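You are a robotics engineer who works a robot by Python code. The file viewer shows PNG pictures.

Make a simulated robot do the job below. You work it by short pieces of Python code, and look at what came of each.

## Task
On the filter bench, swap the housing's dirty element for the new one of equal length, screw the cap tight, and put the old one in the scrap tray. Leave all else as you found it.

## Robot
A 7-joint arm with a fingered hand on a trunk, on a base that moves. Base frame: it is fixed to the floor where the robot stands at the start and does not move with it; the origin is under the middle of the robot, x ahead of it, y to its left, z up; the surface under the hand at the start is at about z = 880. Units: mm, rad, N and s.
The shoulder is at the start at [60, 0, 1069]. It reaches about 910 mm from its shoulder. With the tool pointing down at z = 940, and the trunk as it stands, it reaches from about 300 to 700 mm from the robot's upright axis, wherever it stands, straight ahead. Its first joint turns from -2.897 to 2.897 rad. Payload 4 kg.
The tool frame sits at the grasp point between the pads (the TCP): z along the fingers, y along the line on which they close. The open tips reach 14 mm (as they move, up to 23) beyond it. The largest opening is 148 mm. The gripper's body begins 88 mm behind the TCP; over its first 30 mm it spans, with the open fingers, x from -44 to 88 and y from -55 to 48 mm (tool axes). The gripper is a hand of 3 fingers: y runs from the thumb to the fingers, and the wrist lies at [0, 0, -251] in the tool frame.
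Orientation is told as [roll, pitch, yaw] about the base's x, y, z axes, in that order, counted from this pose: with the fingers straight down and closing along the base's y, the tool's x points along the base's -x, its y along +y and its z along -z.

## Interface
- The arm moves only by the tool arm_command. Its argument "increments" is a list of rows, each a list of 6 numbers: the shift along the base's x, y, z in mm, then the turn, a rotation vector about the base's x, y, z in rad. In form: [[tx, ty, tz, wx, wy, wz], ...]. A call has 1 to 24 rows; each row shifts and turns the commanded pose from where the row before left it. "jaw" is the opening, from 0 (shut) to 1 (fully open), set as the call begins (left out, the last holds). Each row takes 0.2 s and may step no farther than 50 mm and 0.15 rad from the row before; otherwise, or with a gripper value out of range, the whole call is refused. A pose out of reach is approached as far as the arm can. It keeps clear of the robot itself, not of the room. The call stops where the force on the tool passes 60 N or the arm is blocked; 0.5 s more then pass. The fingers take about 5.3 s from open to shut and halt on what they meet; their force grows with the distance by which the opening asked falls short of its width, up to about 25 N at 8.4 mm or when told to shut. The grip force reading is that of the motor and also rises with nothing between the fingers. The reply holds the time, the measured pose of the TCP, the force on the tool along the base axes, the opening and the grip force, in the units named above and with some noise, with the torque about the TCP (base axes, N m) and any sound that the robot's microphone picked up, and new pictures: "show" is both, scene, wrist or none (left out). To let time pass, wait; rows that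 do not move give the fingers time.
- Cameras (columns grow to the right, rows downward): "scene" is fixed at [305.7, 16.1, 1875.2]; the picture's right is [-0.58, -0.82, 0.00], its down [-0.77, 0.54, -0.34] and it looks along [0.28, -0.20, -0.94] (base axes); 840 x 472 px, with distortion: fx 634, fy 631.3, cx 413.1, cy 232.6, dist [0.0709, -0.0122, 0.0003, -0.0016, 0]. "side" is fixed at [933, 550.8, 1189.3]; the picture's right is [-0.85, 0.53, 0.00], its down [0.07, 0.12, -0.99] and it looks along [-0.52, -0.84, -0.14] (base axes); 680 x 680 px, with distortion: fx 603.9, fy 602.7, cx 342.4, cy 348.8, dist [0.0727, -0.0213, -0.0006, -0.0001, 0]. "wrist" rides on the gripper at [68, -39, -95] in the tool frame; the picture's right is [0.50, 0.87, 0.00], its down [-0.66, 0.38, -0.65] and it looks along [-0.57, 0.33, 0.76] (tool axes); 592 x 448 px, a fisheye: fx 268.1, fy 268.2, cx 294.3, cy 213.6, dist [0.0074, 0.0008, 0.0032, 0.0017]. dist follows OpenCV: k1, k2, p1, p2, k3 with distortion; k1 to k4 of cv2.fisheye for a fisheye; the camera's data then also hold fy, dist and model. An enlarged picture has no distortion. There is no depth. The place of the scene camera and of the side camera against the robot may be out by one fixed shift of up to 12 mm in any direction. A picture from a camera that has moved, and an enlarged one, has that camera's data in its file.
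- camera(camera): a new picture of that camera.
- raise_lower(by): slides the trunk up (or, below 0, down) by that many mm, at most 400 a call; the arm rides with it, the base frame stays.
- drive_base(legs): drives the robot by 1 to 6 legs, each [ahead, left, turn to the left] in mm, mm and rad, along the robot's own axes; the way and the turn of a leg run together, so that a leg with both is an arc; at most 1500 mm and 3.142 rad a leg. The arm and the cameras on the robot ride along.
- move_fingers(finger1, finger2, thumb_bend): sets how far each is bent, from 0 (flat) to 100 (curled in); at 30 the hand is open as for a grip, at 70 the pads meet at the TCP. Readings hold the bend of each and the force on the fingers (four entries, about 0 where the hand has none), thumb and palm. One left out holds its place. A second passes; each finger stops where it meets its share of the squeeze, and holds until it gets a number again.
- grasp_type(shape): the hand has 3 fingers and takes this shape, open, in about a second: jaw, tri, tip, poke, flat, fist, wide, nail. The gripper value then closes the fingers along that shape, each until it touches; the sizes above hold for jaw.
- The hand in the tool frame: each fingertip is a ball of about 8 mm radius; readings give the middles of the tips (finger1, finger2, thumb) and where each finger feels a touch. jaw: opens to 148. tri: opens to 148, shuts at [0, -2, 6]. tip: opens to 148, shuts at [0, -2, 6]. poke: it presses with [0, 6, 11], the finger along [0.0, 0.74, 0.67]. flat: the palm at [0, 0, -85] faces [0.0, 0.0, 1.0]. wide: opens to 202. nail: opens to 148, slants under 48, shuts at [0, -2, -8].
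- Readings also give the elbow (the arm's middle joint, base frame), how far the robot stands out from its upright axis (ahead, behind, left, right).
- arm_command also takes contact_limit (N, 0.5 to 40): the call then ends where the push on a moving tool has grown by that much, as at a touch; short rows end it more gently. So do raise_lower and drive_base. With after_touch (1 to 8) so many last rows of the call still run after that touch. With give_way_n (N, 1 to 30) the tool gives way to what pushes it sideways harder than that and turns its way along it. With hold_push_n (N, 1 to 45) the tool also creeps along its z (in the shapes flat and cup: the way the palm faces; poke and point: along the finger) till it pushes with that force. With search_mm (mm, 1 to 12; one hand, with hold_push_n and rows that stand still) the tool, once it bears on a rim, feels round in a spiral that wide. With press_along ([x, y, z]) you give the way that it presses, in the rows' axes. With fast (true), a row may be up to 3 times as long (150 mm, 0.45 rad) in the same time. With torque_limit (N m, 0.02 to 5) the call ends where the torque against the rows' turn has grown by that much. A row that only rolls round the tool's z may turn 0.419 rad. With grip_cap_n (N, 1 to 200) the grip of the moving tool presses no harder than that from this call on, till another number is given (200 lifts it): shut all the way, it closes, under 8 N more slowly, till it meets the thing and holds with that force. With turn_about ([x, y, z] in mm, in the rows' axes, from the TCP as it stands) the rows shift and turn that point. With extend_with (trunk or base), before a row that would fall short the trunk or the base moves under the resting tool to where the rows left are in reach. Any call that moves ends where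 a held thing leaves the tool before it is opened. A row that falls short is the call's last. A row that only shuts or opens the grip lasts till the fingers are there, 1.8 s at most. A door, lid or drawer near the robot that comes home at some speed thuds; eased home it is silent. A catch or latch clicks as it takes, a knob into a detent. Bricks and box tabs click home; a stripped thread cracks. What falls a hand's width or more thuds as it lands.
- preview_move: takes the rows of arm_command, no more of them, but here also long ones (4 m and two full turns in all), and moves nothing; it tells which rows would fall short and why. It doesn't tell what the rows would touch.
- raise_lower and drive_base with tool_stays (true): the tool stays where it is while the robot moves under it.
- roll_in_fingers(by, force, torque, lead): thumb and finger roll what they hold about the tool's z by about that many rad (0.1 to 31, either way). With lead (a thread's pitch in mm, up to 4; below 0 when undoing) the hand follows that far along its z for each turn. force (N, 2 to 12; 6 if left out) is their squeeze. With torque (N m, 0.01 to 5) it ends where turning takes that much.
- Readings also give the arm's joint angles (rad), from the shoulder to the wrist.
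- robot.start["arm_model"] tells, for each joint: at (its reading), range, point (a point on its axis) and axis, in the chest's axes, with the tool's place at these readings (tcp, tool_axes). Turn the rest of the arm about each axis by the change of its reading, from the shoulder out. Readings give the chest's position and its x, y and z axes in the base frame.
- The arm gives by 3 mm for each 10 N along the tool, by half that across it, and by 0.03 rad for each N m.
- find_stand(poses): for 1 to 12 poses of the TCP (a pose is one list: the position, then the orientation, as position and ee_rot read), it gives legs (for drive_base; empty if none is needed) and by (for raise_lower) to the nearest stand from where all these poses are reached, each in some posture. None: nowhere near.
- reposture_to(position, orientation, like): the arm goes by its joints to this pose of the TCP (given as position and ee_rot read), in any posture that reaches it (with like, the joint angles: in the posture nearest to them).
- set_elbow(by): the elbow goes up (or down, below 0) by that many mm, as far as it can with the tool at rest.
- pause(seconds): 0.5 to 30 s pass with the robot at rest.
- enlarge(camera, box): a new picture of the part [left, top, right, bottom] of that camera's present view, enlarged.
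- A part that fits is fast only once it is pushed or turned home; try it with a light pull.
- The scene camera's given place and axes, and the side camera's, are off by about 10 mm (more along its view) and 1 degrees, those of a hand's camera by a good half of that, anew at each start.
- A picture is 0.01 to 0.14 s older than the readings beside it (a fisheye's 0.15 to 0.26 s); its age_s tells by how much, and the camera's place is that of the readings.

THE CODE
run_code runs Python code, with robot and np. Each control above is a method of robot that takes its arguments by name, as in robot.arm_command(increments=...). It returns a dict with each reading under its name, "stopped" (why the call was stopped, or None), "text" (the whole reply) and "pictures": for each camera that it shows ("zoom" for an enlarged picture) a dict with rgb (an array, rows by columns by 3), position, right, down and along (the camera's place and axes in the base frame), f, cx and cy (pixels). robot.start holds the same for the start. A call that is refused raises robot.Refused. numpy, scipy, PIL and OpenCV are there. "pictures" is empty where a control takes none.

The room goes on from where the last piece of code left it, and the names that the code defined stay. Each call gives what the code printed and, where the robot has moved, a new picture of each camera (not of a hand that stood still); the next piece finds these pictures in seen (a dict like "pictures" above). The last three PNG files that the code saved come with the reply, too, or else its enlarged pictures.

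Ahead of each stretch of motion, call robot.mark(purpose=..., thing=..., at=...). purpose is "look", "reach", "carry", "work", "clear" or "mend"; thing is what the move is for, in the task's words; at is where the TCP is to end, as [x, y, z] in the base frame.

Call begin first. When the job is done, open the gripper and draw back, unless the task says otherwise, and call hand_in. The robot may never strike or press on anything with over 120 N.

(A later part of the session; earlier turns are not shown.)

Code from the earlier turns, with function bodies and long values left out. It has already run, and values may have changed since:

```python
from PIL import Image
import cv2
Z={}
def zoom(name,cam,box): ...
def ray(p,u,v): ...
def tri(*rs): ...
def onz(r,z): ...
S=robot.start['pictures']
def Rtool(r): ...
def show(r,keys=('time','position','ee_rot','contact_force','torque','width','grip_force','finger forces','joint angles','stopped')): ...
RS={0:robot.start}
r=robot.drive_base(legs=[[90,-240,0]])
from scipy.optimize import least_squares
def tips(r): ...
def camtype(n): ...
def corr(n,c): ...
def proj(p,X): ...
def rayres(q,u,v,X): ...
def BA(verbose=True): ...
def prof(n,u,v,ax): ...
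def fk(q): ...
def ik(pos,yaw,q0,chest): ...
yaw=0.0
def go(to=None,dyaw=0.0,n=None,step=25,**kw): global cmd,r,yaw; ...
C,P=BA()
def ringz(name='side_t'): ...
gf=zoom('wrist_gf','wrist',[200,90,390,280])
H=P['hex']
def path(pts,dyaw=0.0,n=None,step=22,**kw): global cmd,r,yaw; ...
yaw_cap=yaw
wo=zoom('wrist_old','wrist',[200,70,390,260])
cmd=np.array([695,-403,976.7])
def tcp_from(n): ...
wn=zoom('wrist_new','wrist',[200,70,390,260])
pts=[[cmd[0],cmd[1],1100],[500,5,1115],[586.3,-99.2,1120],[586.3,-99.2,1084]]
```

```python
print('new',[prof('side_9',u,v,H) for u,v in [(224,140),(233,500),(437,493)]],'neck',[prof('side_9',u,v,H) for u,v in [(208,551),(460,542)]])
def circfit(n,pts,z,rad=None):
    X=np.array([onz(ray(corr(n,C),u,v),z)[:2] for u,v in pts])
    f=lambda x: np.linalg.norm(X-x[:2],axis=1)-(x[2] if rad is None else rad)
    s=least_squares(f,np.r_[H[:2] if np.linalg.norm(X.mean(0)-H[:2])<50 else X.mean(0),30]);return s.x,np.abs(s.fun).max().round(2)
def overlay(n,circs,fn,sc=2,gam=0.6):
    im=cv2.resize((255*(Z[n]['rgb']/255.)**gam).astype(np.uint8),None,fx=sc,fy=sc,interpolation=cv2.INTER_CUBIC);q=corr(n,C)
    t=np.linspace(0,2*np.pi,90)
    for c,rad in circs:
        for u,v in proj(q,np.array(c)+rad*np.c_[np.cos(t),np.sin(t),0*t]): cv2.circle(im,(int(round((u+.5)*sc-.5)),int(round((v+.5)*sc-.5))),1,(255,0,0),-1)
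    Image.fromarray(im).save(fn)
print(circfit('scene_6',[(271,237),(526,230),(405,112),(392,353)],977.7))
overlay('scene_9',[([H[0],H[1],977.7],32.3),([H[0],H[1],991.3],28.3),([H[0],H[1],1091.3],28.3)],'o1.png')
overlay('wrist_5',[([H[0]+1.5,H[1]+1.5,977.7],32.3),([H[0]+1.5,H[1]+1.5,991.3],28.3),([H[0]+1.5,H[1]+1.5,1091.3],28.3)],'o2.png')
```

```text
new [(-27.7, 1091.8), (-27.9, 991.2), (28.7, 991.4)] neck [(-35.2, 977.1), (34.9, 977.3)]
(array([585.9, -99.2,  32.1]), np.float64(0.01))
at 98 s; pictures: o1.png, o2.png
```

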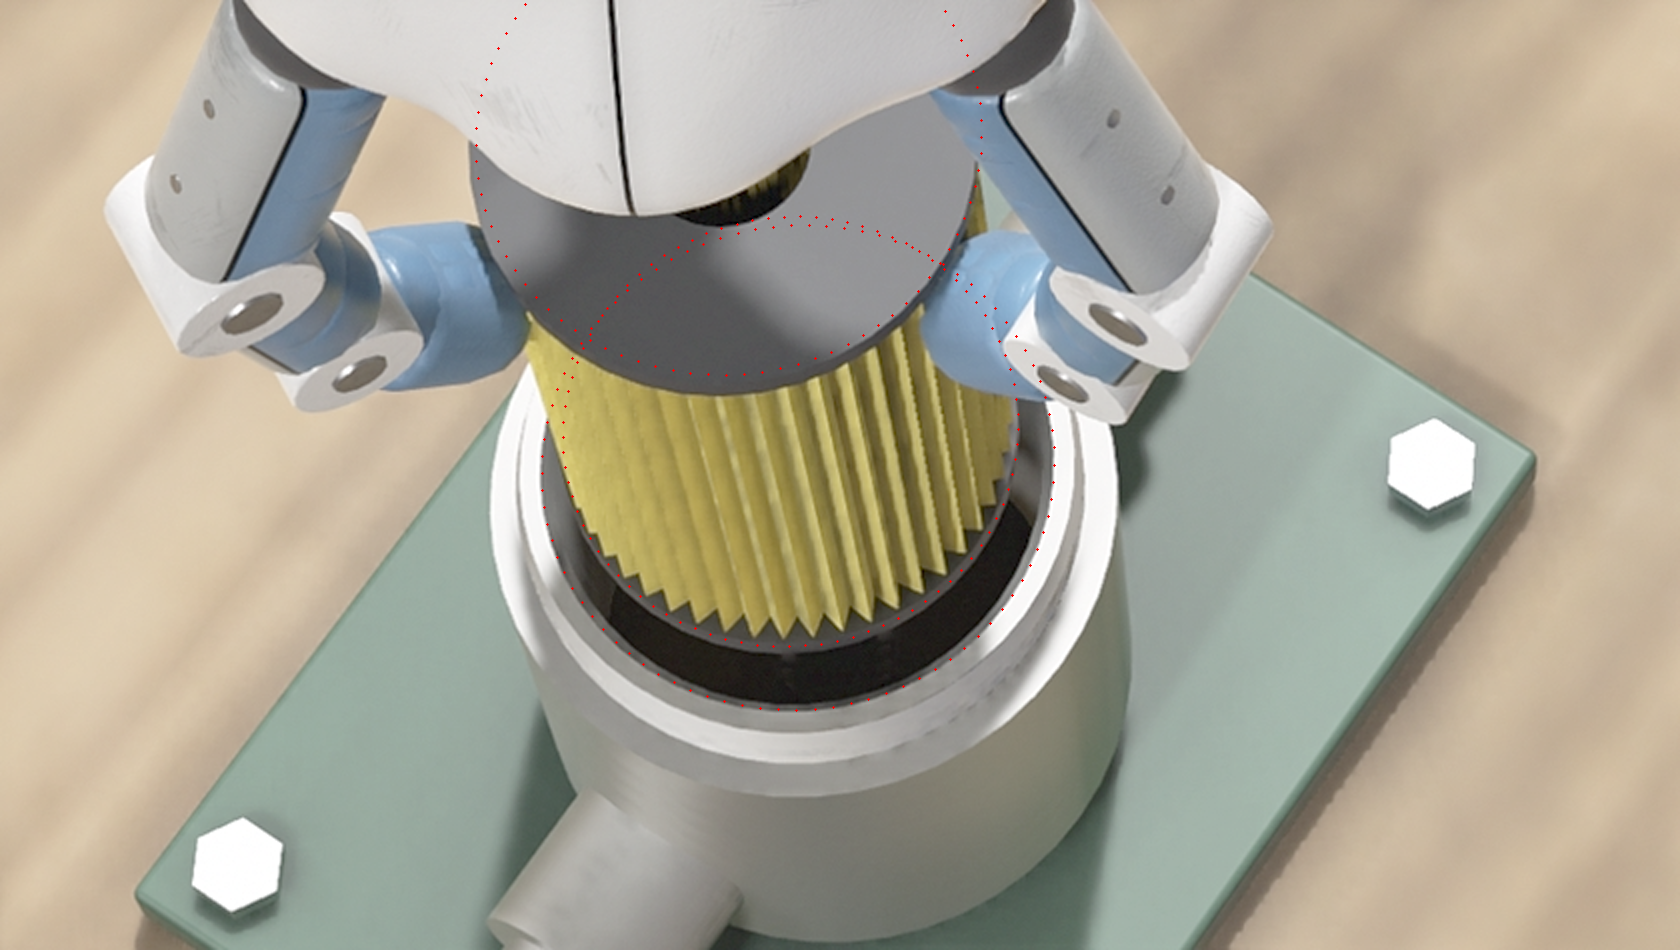

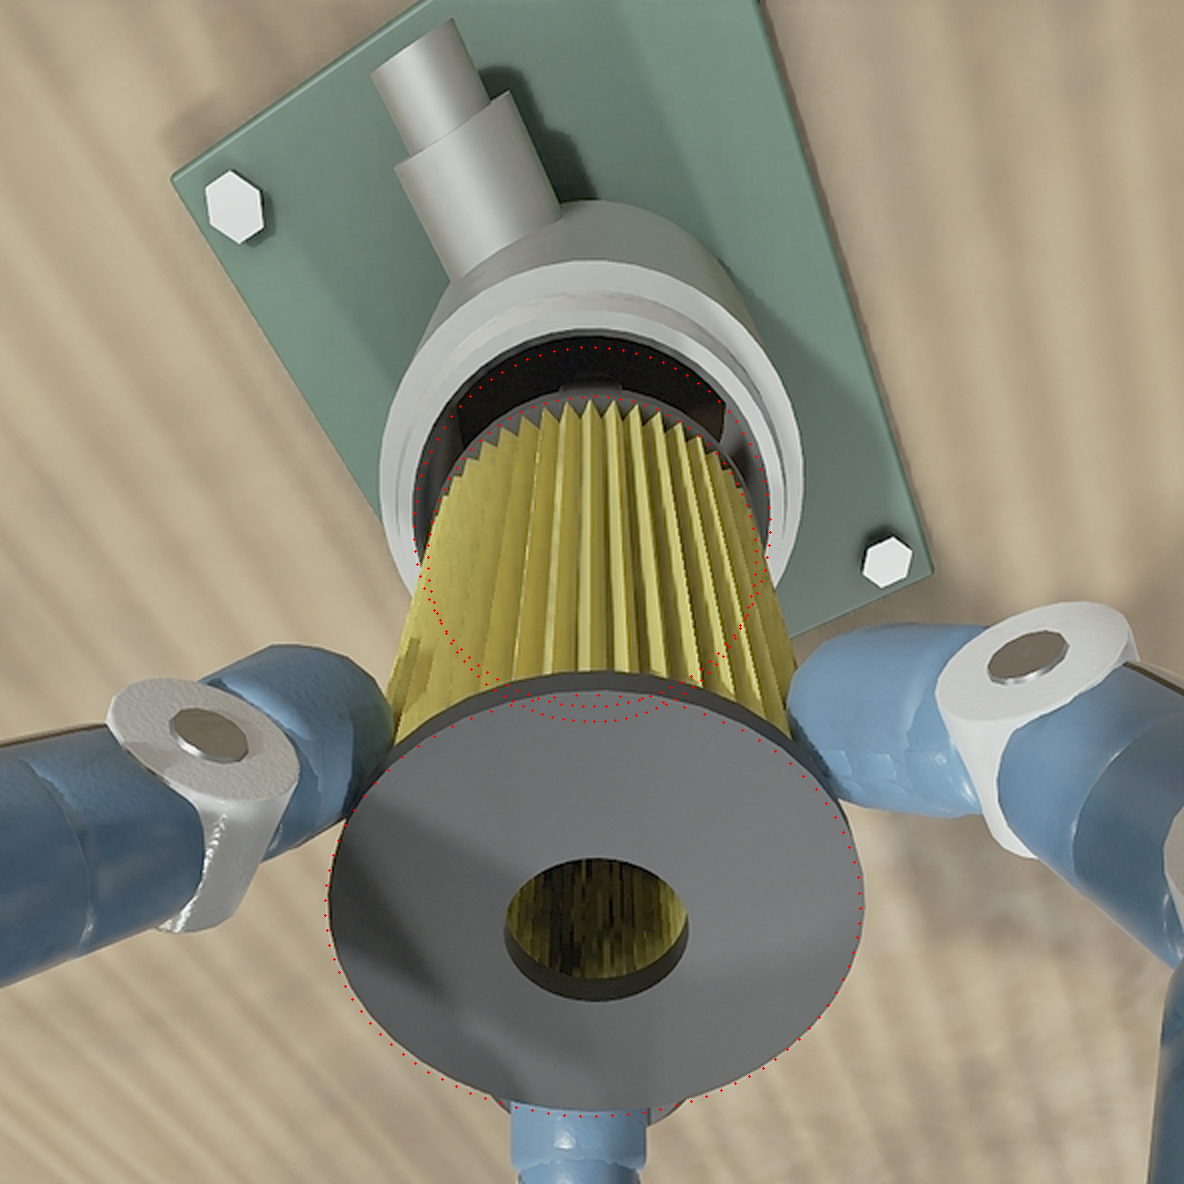

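```python
rows=[[0.5,-0.5,-5,0,0,0]]+[[0,0,-5,0,0,0]]*15+[[0,0,-2,0,0,0]]*7
r=robot.arm_command(increments=rows,contact_limit=8); print(r['text'])
cmd=cmd+np.sum(rows,0)[:3]
if r['stopped']: cmd[2]=r['position'][2]
a=zoom('side_10','side',[225,360,375,510])
Image.fromarray(np.hstack([Z['side_o']['rgb'],a['rgb']])).save('m1.png')
```

```text
time: 103.2
position: [587.1, -99.3, 997.6]
ee_rot: [0.0, -0.001, 0.944]
contact_force: [-0.1, -0.9, 1.9]
torque: [0.03, -0.01, 0.01]
width: 52.0
grip_force: 14.8
shape: jaw
bend: [56.0, 56.0, 57.0]
finger forces: [16.0, 16.2, 0.0, 0.0, 12.0, 0.0]
fingertips: [[30.0, 17.8, 5.3], [-29.9, 18.0, 5.0], [0.5, -30.5, 4.9]]
touch: [[25.3, 17.1, 4.9], [-24.0, 15.9, 4.5], [-1.3, -24.8, 5.1]]
joint angles: [0.565, 0.737, 1.288, 1.691, -0.735, 1.292, -1.637]
elbow: [366.4, -329.8, 1311.8]
joints allow a turn about the tool's z of: [5.236, -1.571]
trunk travel left (down, up): [-503.0, 87.0]
robot x, y, heading: [87.5, -234.7, -0.002]
stands out: [563.0, 339.0, 327.0, 326.0]
chest position: [88.5, -234.5, 1067.3]
chest axes: [[1.0, 0.0001, 0.0], [-0.0001, 1.0, 0.0001], [0.0, -0.0001, 1.0]]
stopped in row 23: the force on the tool changed by as much as was asked; the commanded pose now lies on the row's line, as far along as the tool got
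side_10 2743.8 531.7 -50.8 (680, 680, 3)
at 103 s; pictures: scene, wrist, side, side_10.png, m1.png
```

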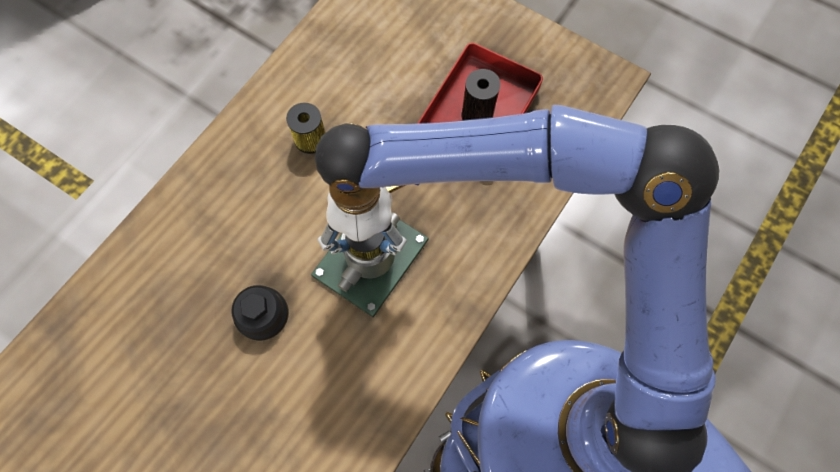

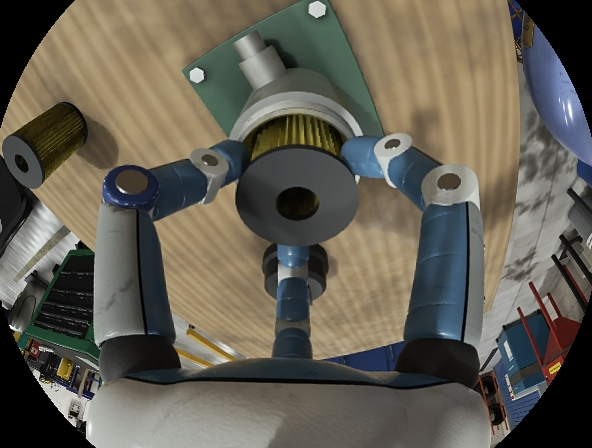

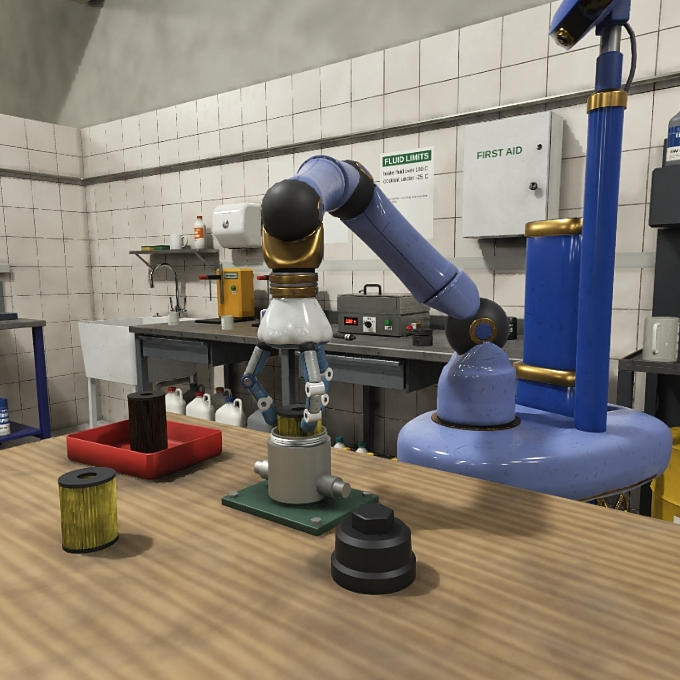

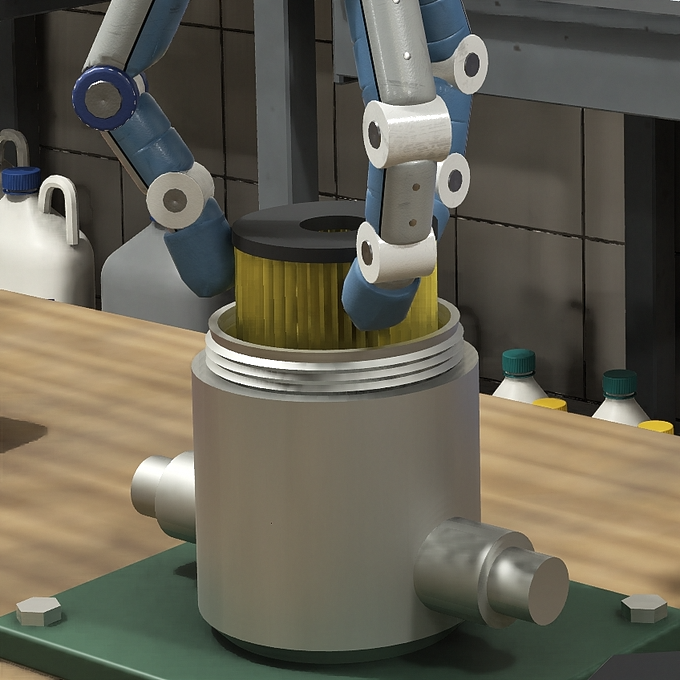

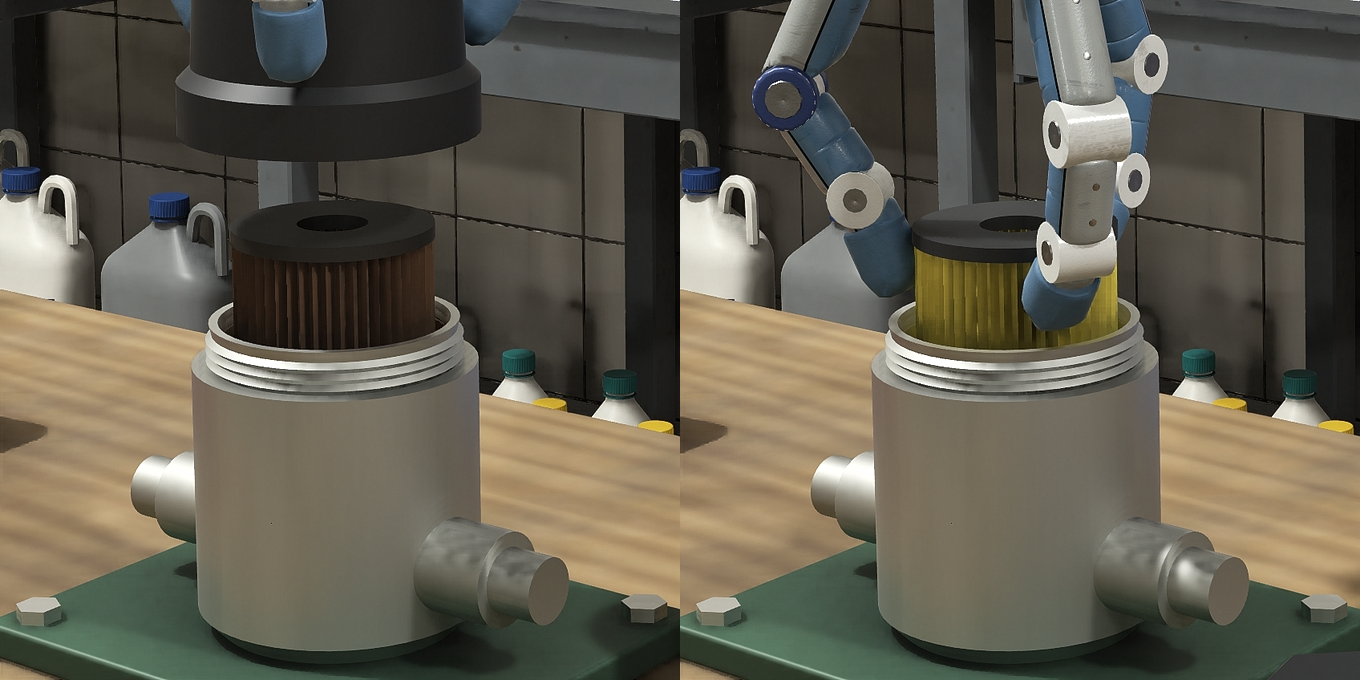

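```python
robot.mark(purpose='clear',thing='new element of equal length',at=[586,-99,998])
go(n=2,jaw=0.62,grip_cap_n=200); show(r)
assert r['width']>75
robot.mark(purpose='reach',thing='housing cap',at=[607,95,916])
pts=[[cmd[0],cmd[1],1110],[592,-50,1060],[607,95,1090],[607,95,975]]
print(path(pts,dry=True))
path(pts,yaw_cap-yaw); show(r); RS[6]=r
w=zoom('wrist_6','wrist',[200,40,390,230]); a=zoom('side_11','side',[260,400,460,600])
```

```text
{'time': 104.8, 'position': [587.5, -99.6, 997.4], 'ee_rot': [0.0, -0.001, 0.944], 'contact_force': [-0.1, 0.6, 0.4], 'torque': [-0.03, -0.02, 0.01], 'width': 90.9, 'grip_force': 0.1, 'finger forces': [0.1, 0.1, 0.1, 0.1, 0.0, 0.1], 'joint angles': [0.564, 0.737, 1.288, 1.693, -0.737, 1.29, -1.637], 'stopped': None}
[[ 586.8  -99.7  997.6]
 [ 586.8  -99.5 1009.6]
 [ 587.   -98.  1025.8]
 [ 587.5  -93.  1045. ]
 [ 588.9  -79.1 1062.6]
 [ 591.4  -55.9 1070.8]
 [ 594.1  -29.7 1071.6]
 [ 596.9   -3.  1068.2]
 [ 599.6   23.2 1061.7]
 [ 602.1   47.4 1051.8]
 [ 604.2   68.1 1038.1]
 [ 605.8   82.9 1021. ]
 [ 606.6   91.1 1002.9]
 [ 606.9   94.4  987. ]
 [ 607.    95.   975. ]]
{'time': 108.1, 'position': [604.4, 95.7, 974.1], 'ee_rot': [0.004, 0.0, 2.439], 'contact_force': [-0.2, -0.2, -0.1], 'torque': [0.03, -0.01, 0.0], 'width': 90.9, 'grip_force': 0.1, 'finger forces': [0.0, 0.0, 0.0, 0.0, 0.1, 0.1], 'joint angles': [-0.03, 1.096, 1.337, 1.206, -1.045, 1.545, -2.84], 'stopped': None}
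wrist_6 683.0 293.4 544.7 (592, 592, 3)
side_11 2058.7 280.3 -171.7 (680, 680, 3)
at 108 s; pictures: scene, wrist, side, wrist_6.png, side_11.png
```

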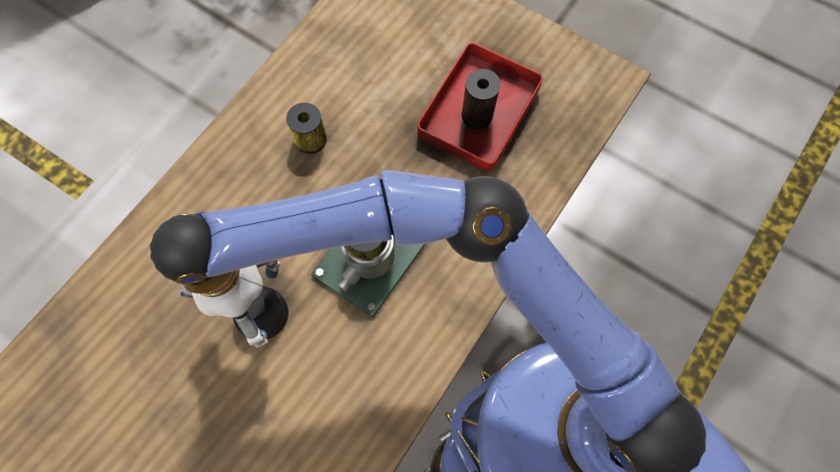

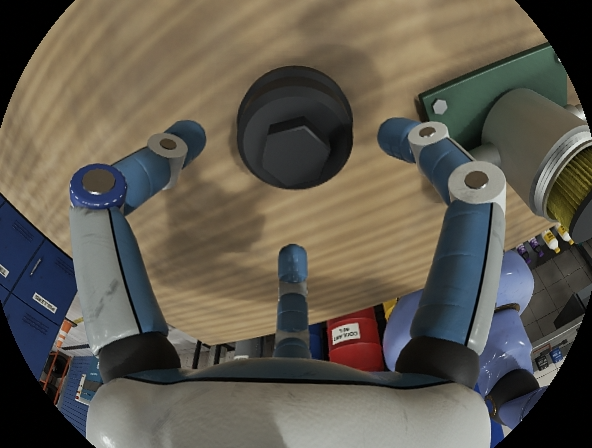

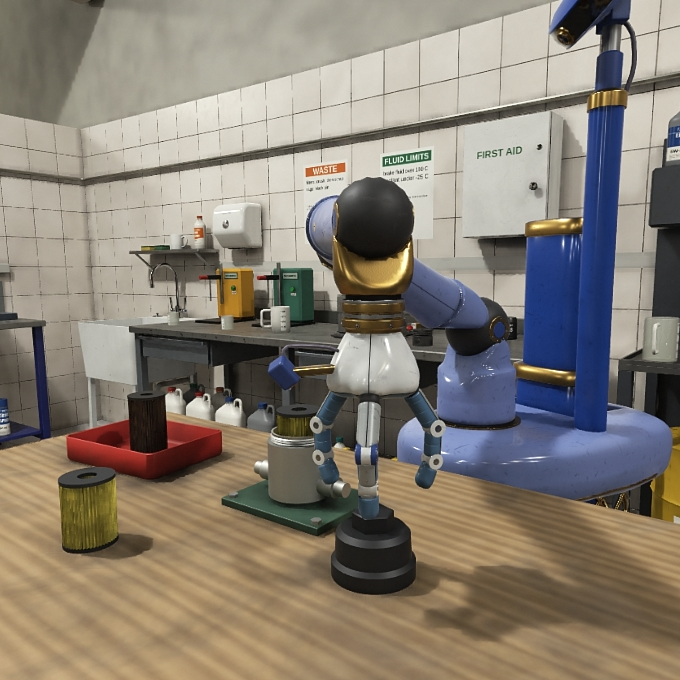

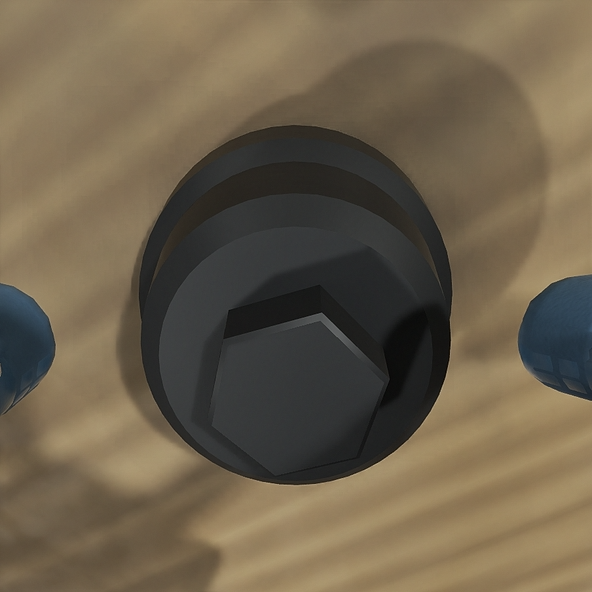

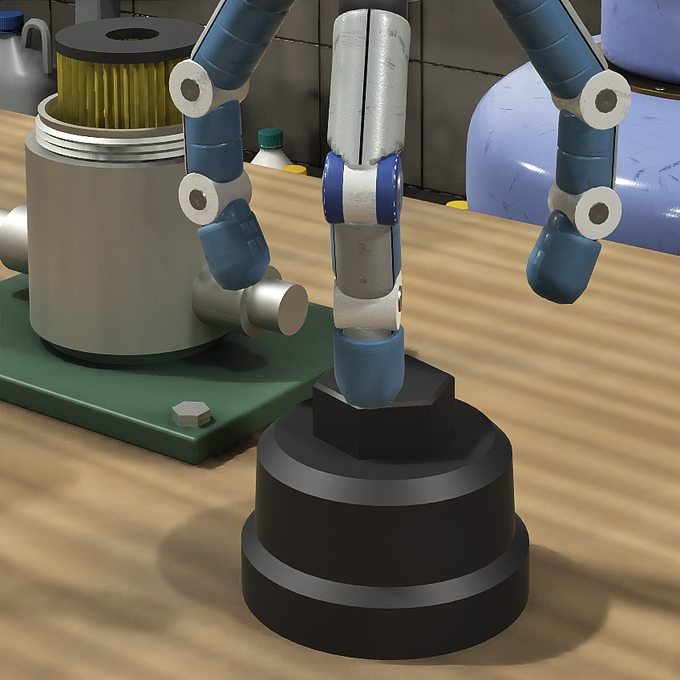

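```python
go([608.2,94.7,916.5],n=4); show(r)
go(n=4,jaw=0.0); show(r); RS['capgrip']=r
gc=zoom('wrist_gc','wrist',[200,90,390,280])
assert 62<r['width']<72
robot.mark(purpose='carry',thing='housing cap',at=[585,-99,1010])
pts=[[608.2,94.7,1060],[600,40,1075],[585.2,-99.3,1080],[585.2,-99.3,1052]]
print(path(pts,dry=True))
path(pts); print(r['text'])
gd=zoom('wrist_gd','wrist',[200,90,390,280])
Image.fromarray(np.hstack([gf['rgb'],gc['rgb'],gd['rgb']])).save('m1.png')
a=zoom('side_12','side',[225,360,375,510]); b=zoom('scene_12','scene',[300,200,440,279])
```

```text
{'time': 109.4, 'position': [607.1, 96.8, 915.4], 'ee_rot': [0.002, 0.0, 2.437], 'contact_force': [-0.4, 0.7, -0.3], 'torque': [0.0, 0.0, -0.02], 'width': 90.9, 'grip_force': 0.1, 'finger forces': [0.1, 0.1, 0.1, 0.1, 0.0, 0.1], 'joint angles': [-0.016, 1.157, 1.276, 1.281, -1.084, 1.433, -2.81], 'stopped': None}
{'time': 111.5, 'position': [607.4, 97.0, 915.2], 'ee_rot': [0.002, 0.0, 2.445], 'contact_force': [0.7, 0.9, -0.1], 'torque': [0.0, -0.04, -0.05], 'width': 68.1, 'grip_force': 25.3, 'finger forces': [21.7, 22.3, 0.1, 0.0, 22.0, 0.1], 'joint angles': [-0.014, 1.157, 1.276, 1.281, -1.086, 1.431, -2.817], 'stopped': None}
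wrist_gc 741.4 293.5 390.7 (592, 592, 3)
[[ 608.2   94.7  916.5]
 [ 608.2   94.5  928.6]
 [ 608.1   93.7  945. ]
 [ 607.8   91.6  965. ]
 [ 607.1   86.8  987.5]
 [ 605.9   77.8 1010.9]
 [ 603.9   62.6 1032.5]
 [ 601.3   41.3 1049.3]
 [ 598.3   16.4 1060.3]
 [ 595.3   -9.3 1066.4]
 [ 592.4  -34.1 1068.9]
 [ 589.8  -57.  1068.7]
 [ 587.6  -76.7 1066.2]
 [ 586.   -92.2 1061.1]
 [ 585.2  -99.3 1052. ]]
time: 114.8
position: [586.1, -99.1, 1050.3]
ee_rot: [0.002, 0.0, 2.445]
contact_force: [0.3, -0.8, -1.5]
torque: [0.01, -0.01, -0.01]
width: 67.9
grip_force: 24.8
shape: jaw
bend: [52.0, 51.0, 52.0]
finger forces: [21.6, 23.4, 0.0, 0.0, 21.6, 0.0]
fingertips: [[36.1, 20.6, 6.1], [-36.4, 22.0, 5.8], [0.2, -39.8, 5.1]]
touch: [[31.7, 18.7, 5.7], [-32.9, 20.3, 6.3], [0.4, -36.0, 6.8]]
joint angles: [0.613, 0.902, 1.595, 1.597, -0.902, 1.576, -3.023]
elbow: [387.0, -354.8, 1279.1]
joints allow a turn about the tool's z of: [6.283, -0.175]
trunk travel left (down, up): [-503.0, 87.0]
robot x, y, heading: [87.5, -234.7, -0.002]
stands out: [605.0, 339.0, 327.0, 326.0]
chest position: [90.0, -233.0, 1068.0]
chest axes: [[1.0, 0.0001, -0.0001], [-0.0001, 1.0, -0.0002], [0.0001, 0.0002, 1.0]]
wrist_gd 741.4 293.5 390.7 (592, 592, 3)
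side_12 2743.8 531.7 -50.8 (680, 680, 3)
scene_12 3790.1 676.5 195.7 (475, 840, 3)
at 115 s; pictures: scene, wrist, side, m1.png, side_12.png, scene_12.png
```

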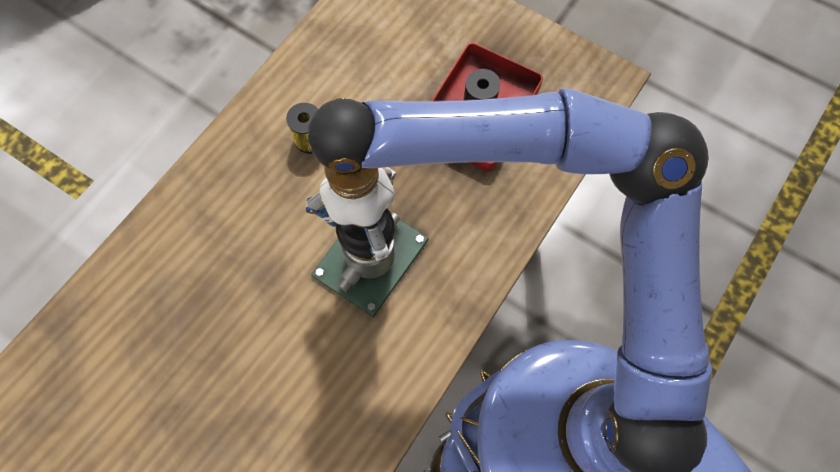

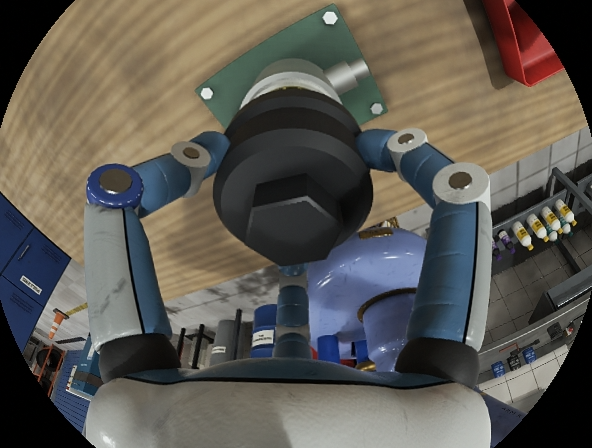

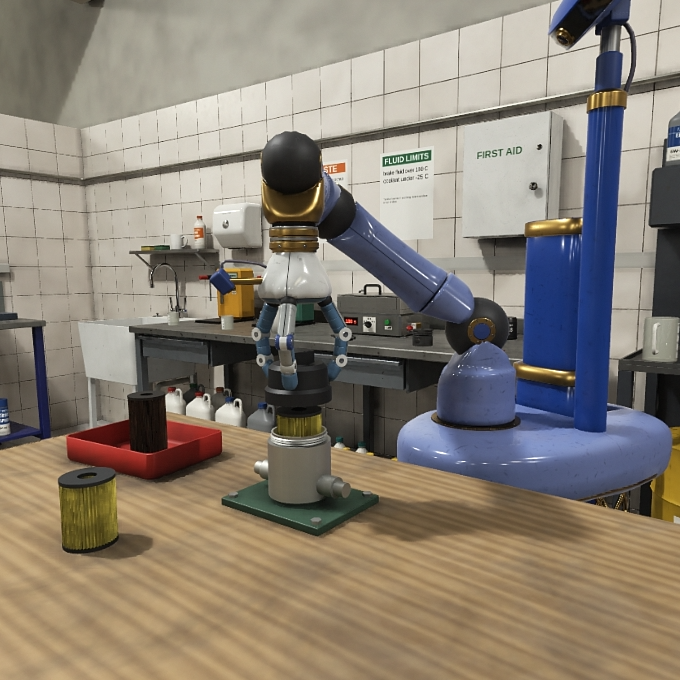

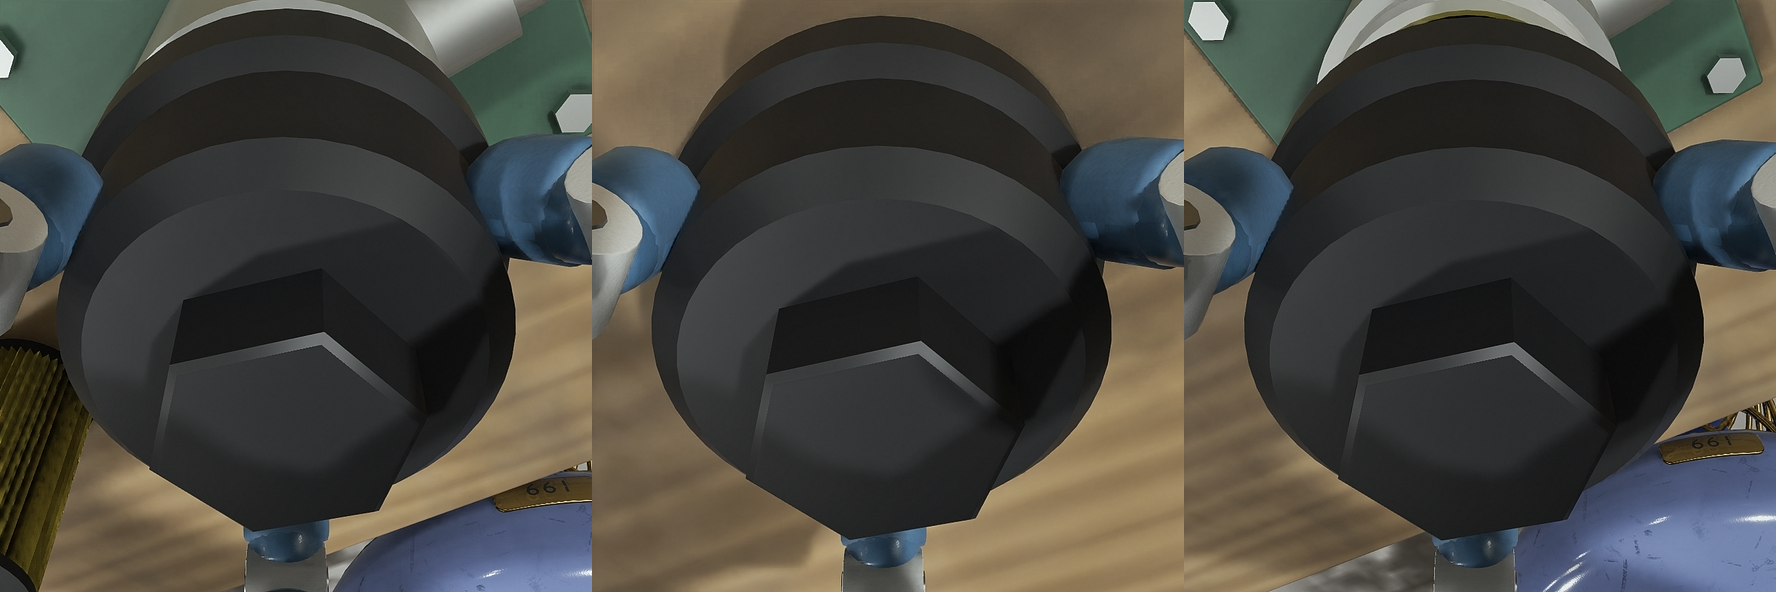

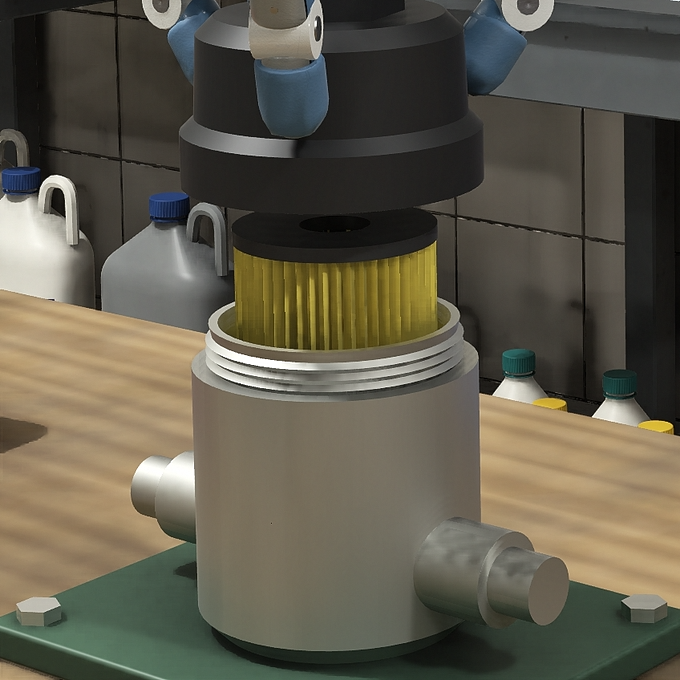

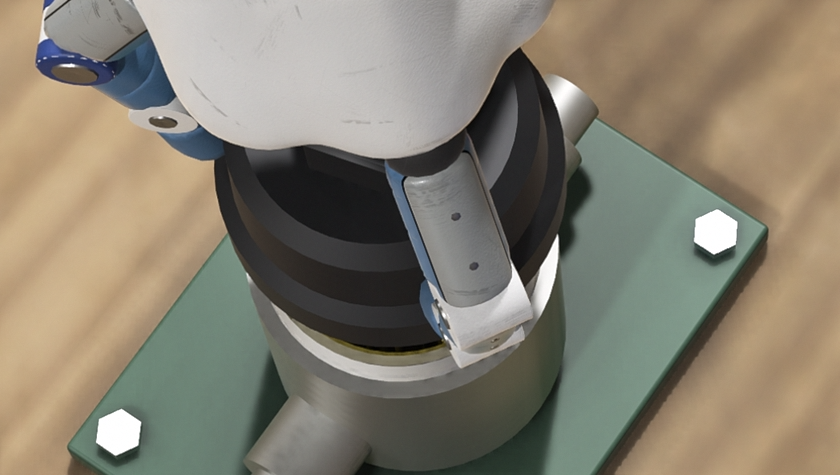

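```python
print('cap',[prof('side_12',u,v,H) for u,v in [(180,131),(484,125),(181,183),(484,176)]])
overlay('scene_12',[([H[0],H[1],1016],42),([H[0],H[1],1031],42),([H[0],H[1],1063.5],32.1)],'o1.png')
overlay('scene_h',[([H[0],H[1],965.5],42),([H[0],H[1],980.5],42),([H[0],H[1],1013],32.1)],'o2.png')
```

```text
cap [(-41.2, 1032.1), (42.3, 1031.4), (-41.4, 1017.5), (42.1, 1017.1)]
at 115 s; pictures: o1.png, o2.png
```

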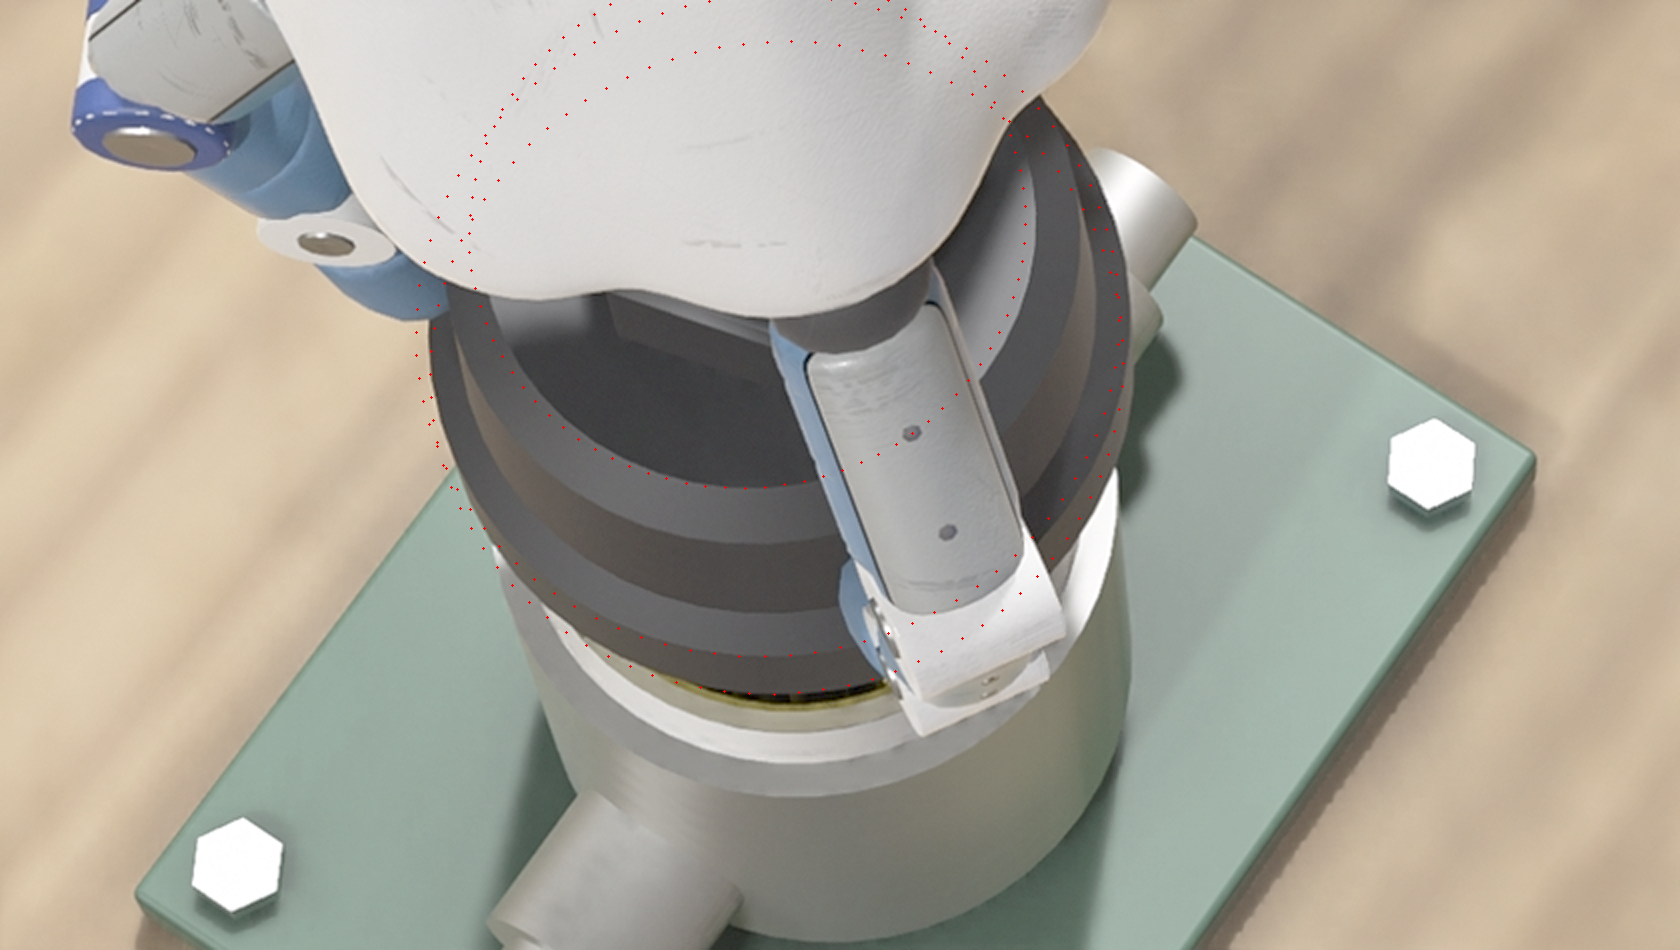

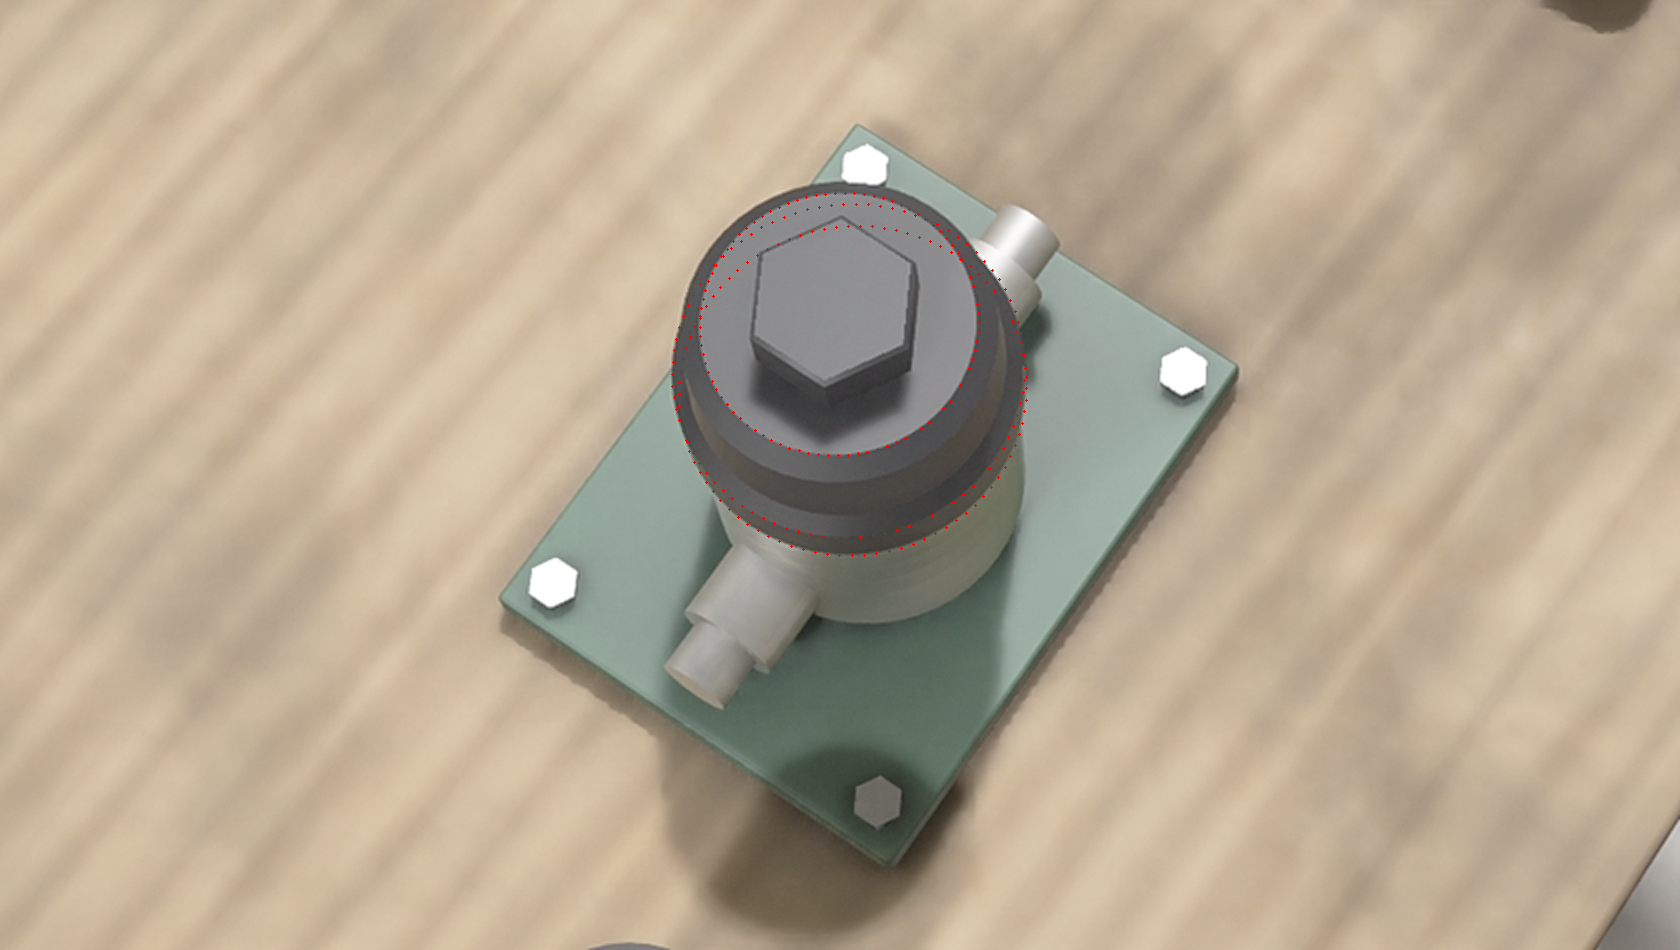

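```python
rows=[[1.1,0.8,-5,0,0,0]]+[[0,0,-5,0,0,0]]*6+[[0,0,-1.5,0,0,0]]*9
r=robot.arm_command(increments=rows,contact_limit=5); print(r['text'])
cmd=cmd+np.sum(rows,0)[:3]
if r['stopped']: cmd[2]=r['position'][2]
ringz()
```

```text
time: 118.2
position: [585.5, -98.0, 1008.3]
ee_rot: [0.002, 0.0, 2.445]
contact_force: [0.5, 0.7, -1.6]
torque: [0.02, 0.0, -0.02]
width: 67.8
grip_force: 25.1
shape: jaw
bend: [52.0, 51.0, 52.0]
finger forces: [22.7, 24.7, 0.1, 0.1, 21.7, 0.0]
fingertips: [[35.4, 22.3, 6.5], [-36.4, 22.0, 5.8], [0.2, -39.8, 5.1]]
touch: [[32.4, 18.5, 5.8], [-33.1, 19.4, 6.3], [-0.3, -35.3, 6.2]]
joint angles: [0.609, 0.956, 1.557, 1.669, -0.96, 1.504, -2.983]
elbow: [395.3, -361.4, 1263.0]
joints allow a turn about the tool's z of: [6.283, -0.175]
trunk travel left (down, up): [-503.0, 87.0]
robot x, y, heading: [87.5, -234.7, -0.002]
stands out: [606.0, 339.0, 327.0, 326.0]
chest position: [90.1, -233.1, 1067.8]
chest axes: [[1.0, 0.0001, -0.0002], [-0.0001, 1.0, -0.0001], [0.0002, 0.0001, 1.0]]
stopped in row 15: the force on the tool changed by as much as was asked; the commanded pose now lies on the row's line, as far along as the tool got
at 118 s; pictures: scene, wrist, side, side_t.png
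```

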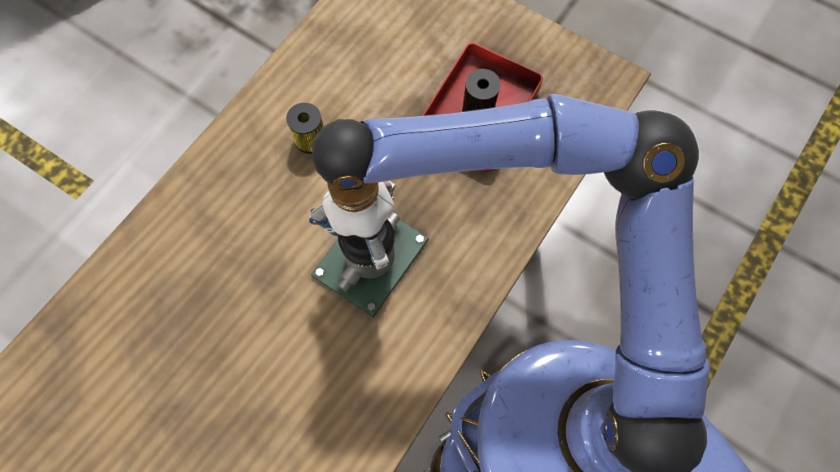

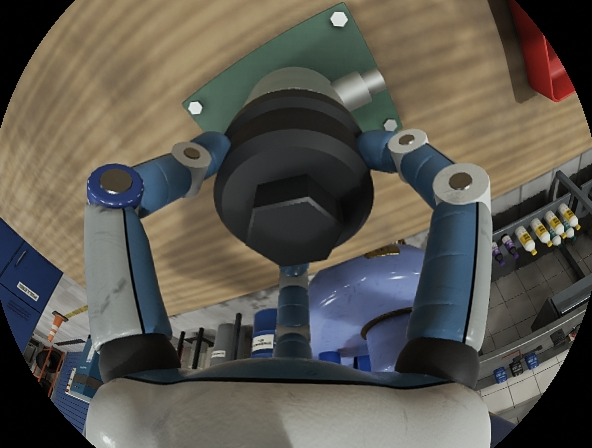

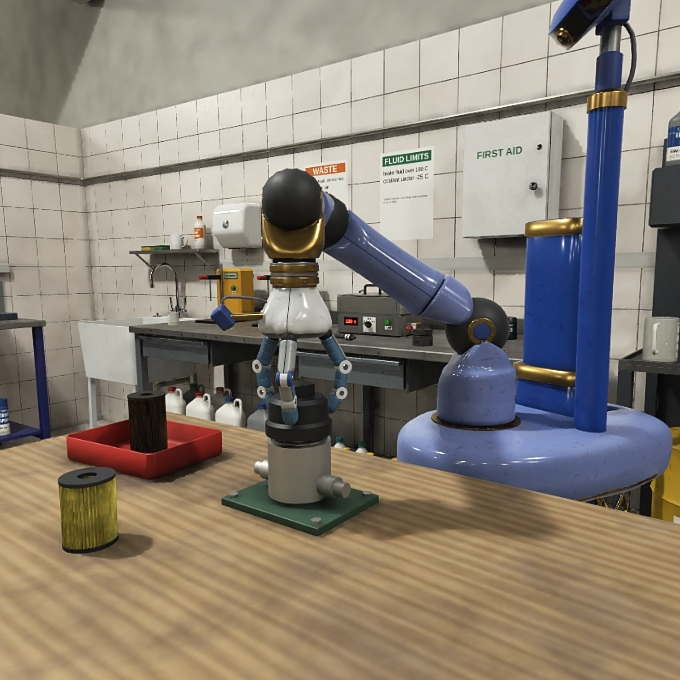

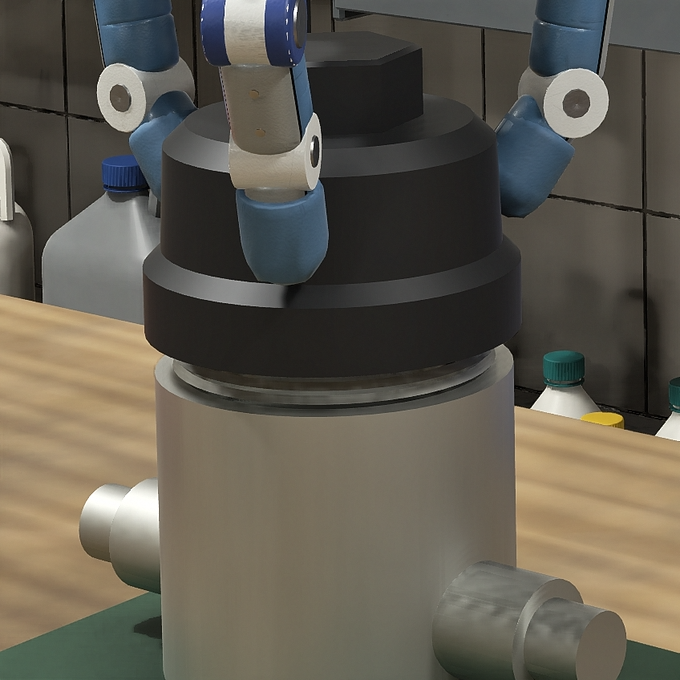

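```python
def snd(r): return [l for l in r['text'].split('\n') if ':' not in l or l.split(':')[0] not in ('time','position','ee_rot','contact_force','mean force','torque','width','grip_force','shape','bend','finger forces','fingertips','touch','joint angles','elbow','trunk travel left (down, up)','robot x, y, heading','stands out','chest position','chest axes')]
K=('position','ee_rot','contact_force','torque','width','joint angles')
robot.mark(purpose='work',thing='housing cap',at=[585,-99,1000])
tin=0
go(cmd+[0,0,-1.2-0.7],-1.5,n=11,torque_limit=0.5); tin+=1.5; show(r,K); print(snd(r)); ringz('side_t1')
if not r['stopped']:
    go(cmd+[-0.3,-0.3,-0.8],-2.2,n=15,torque_limit=0.5); tin+=2.2; show(r,K); print(snd(r)); ringz('side_t2')
```

```text
{'position': [585.4, -99.7, 1008.6], 'ee_rot': [-0.001, 0.001, 0.94], 'contact_force': [-1.2, -3.3, 5.0], 'torque': [0.0, -0.01, 0.03], 'width': 67.8, 'joint angles': [0.569, 0.719, 1.297, 1.676, -0.717, 1.314, -1.648]}
["joints allow a turn about the tool's z of: [5.236, -1.571]"]
{'position': [583.7, -98.9, 1007.3], 'ee_rot': [-0.001, -0.001, -1.258], 'contact_force': [-5.1, 0.3, 5.2], 'torque': [0.01, 0.05, 0.02], 'width': 68.0, 'joint angles': [0.288, 0.456, 0.777, 1.681, -0.346, 1.152, 0.269]}
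["joints allow a turn about the tool's z of: [2.967, -3.84]"]
at 124 s; pictures: scene, wrist, side, side_t1.png, side_t2.png
```

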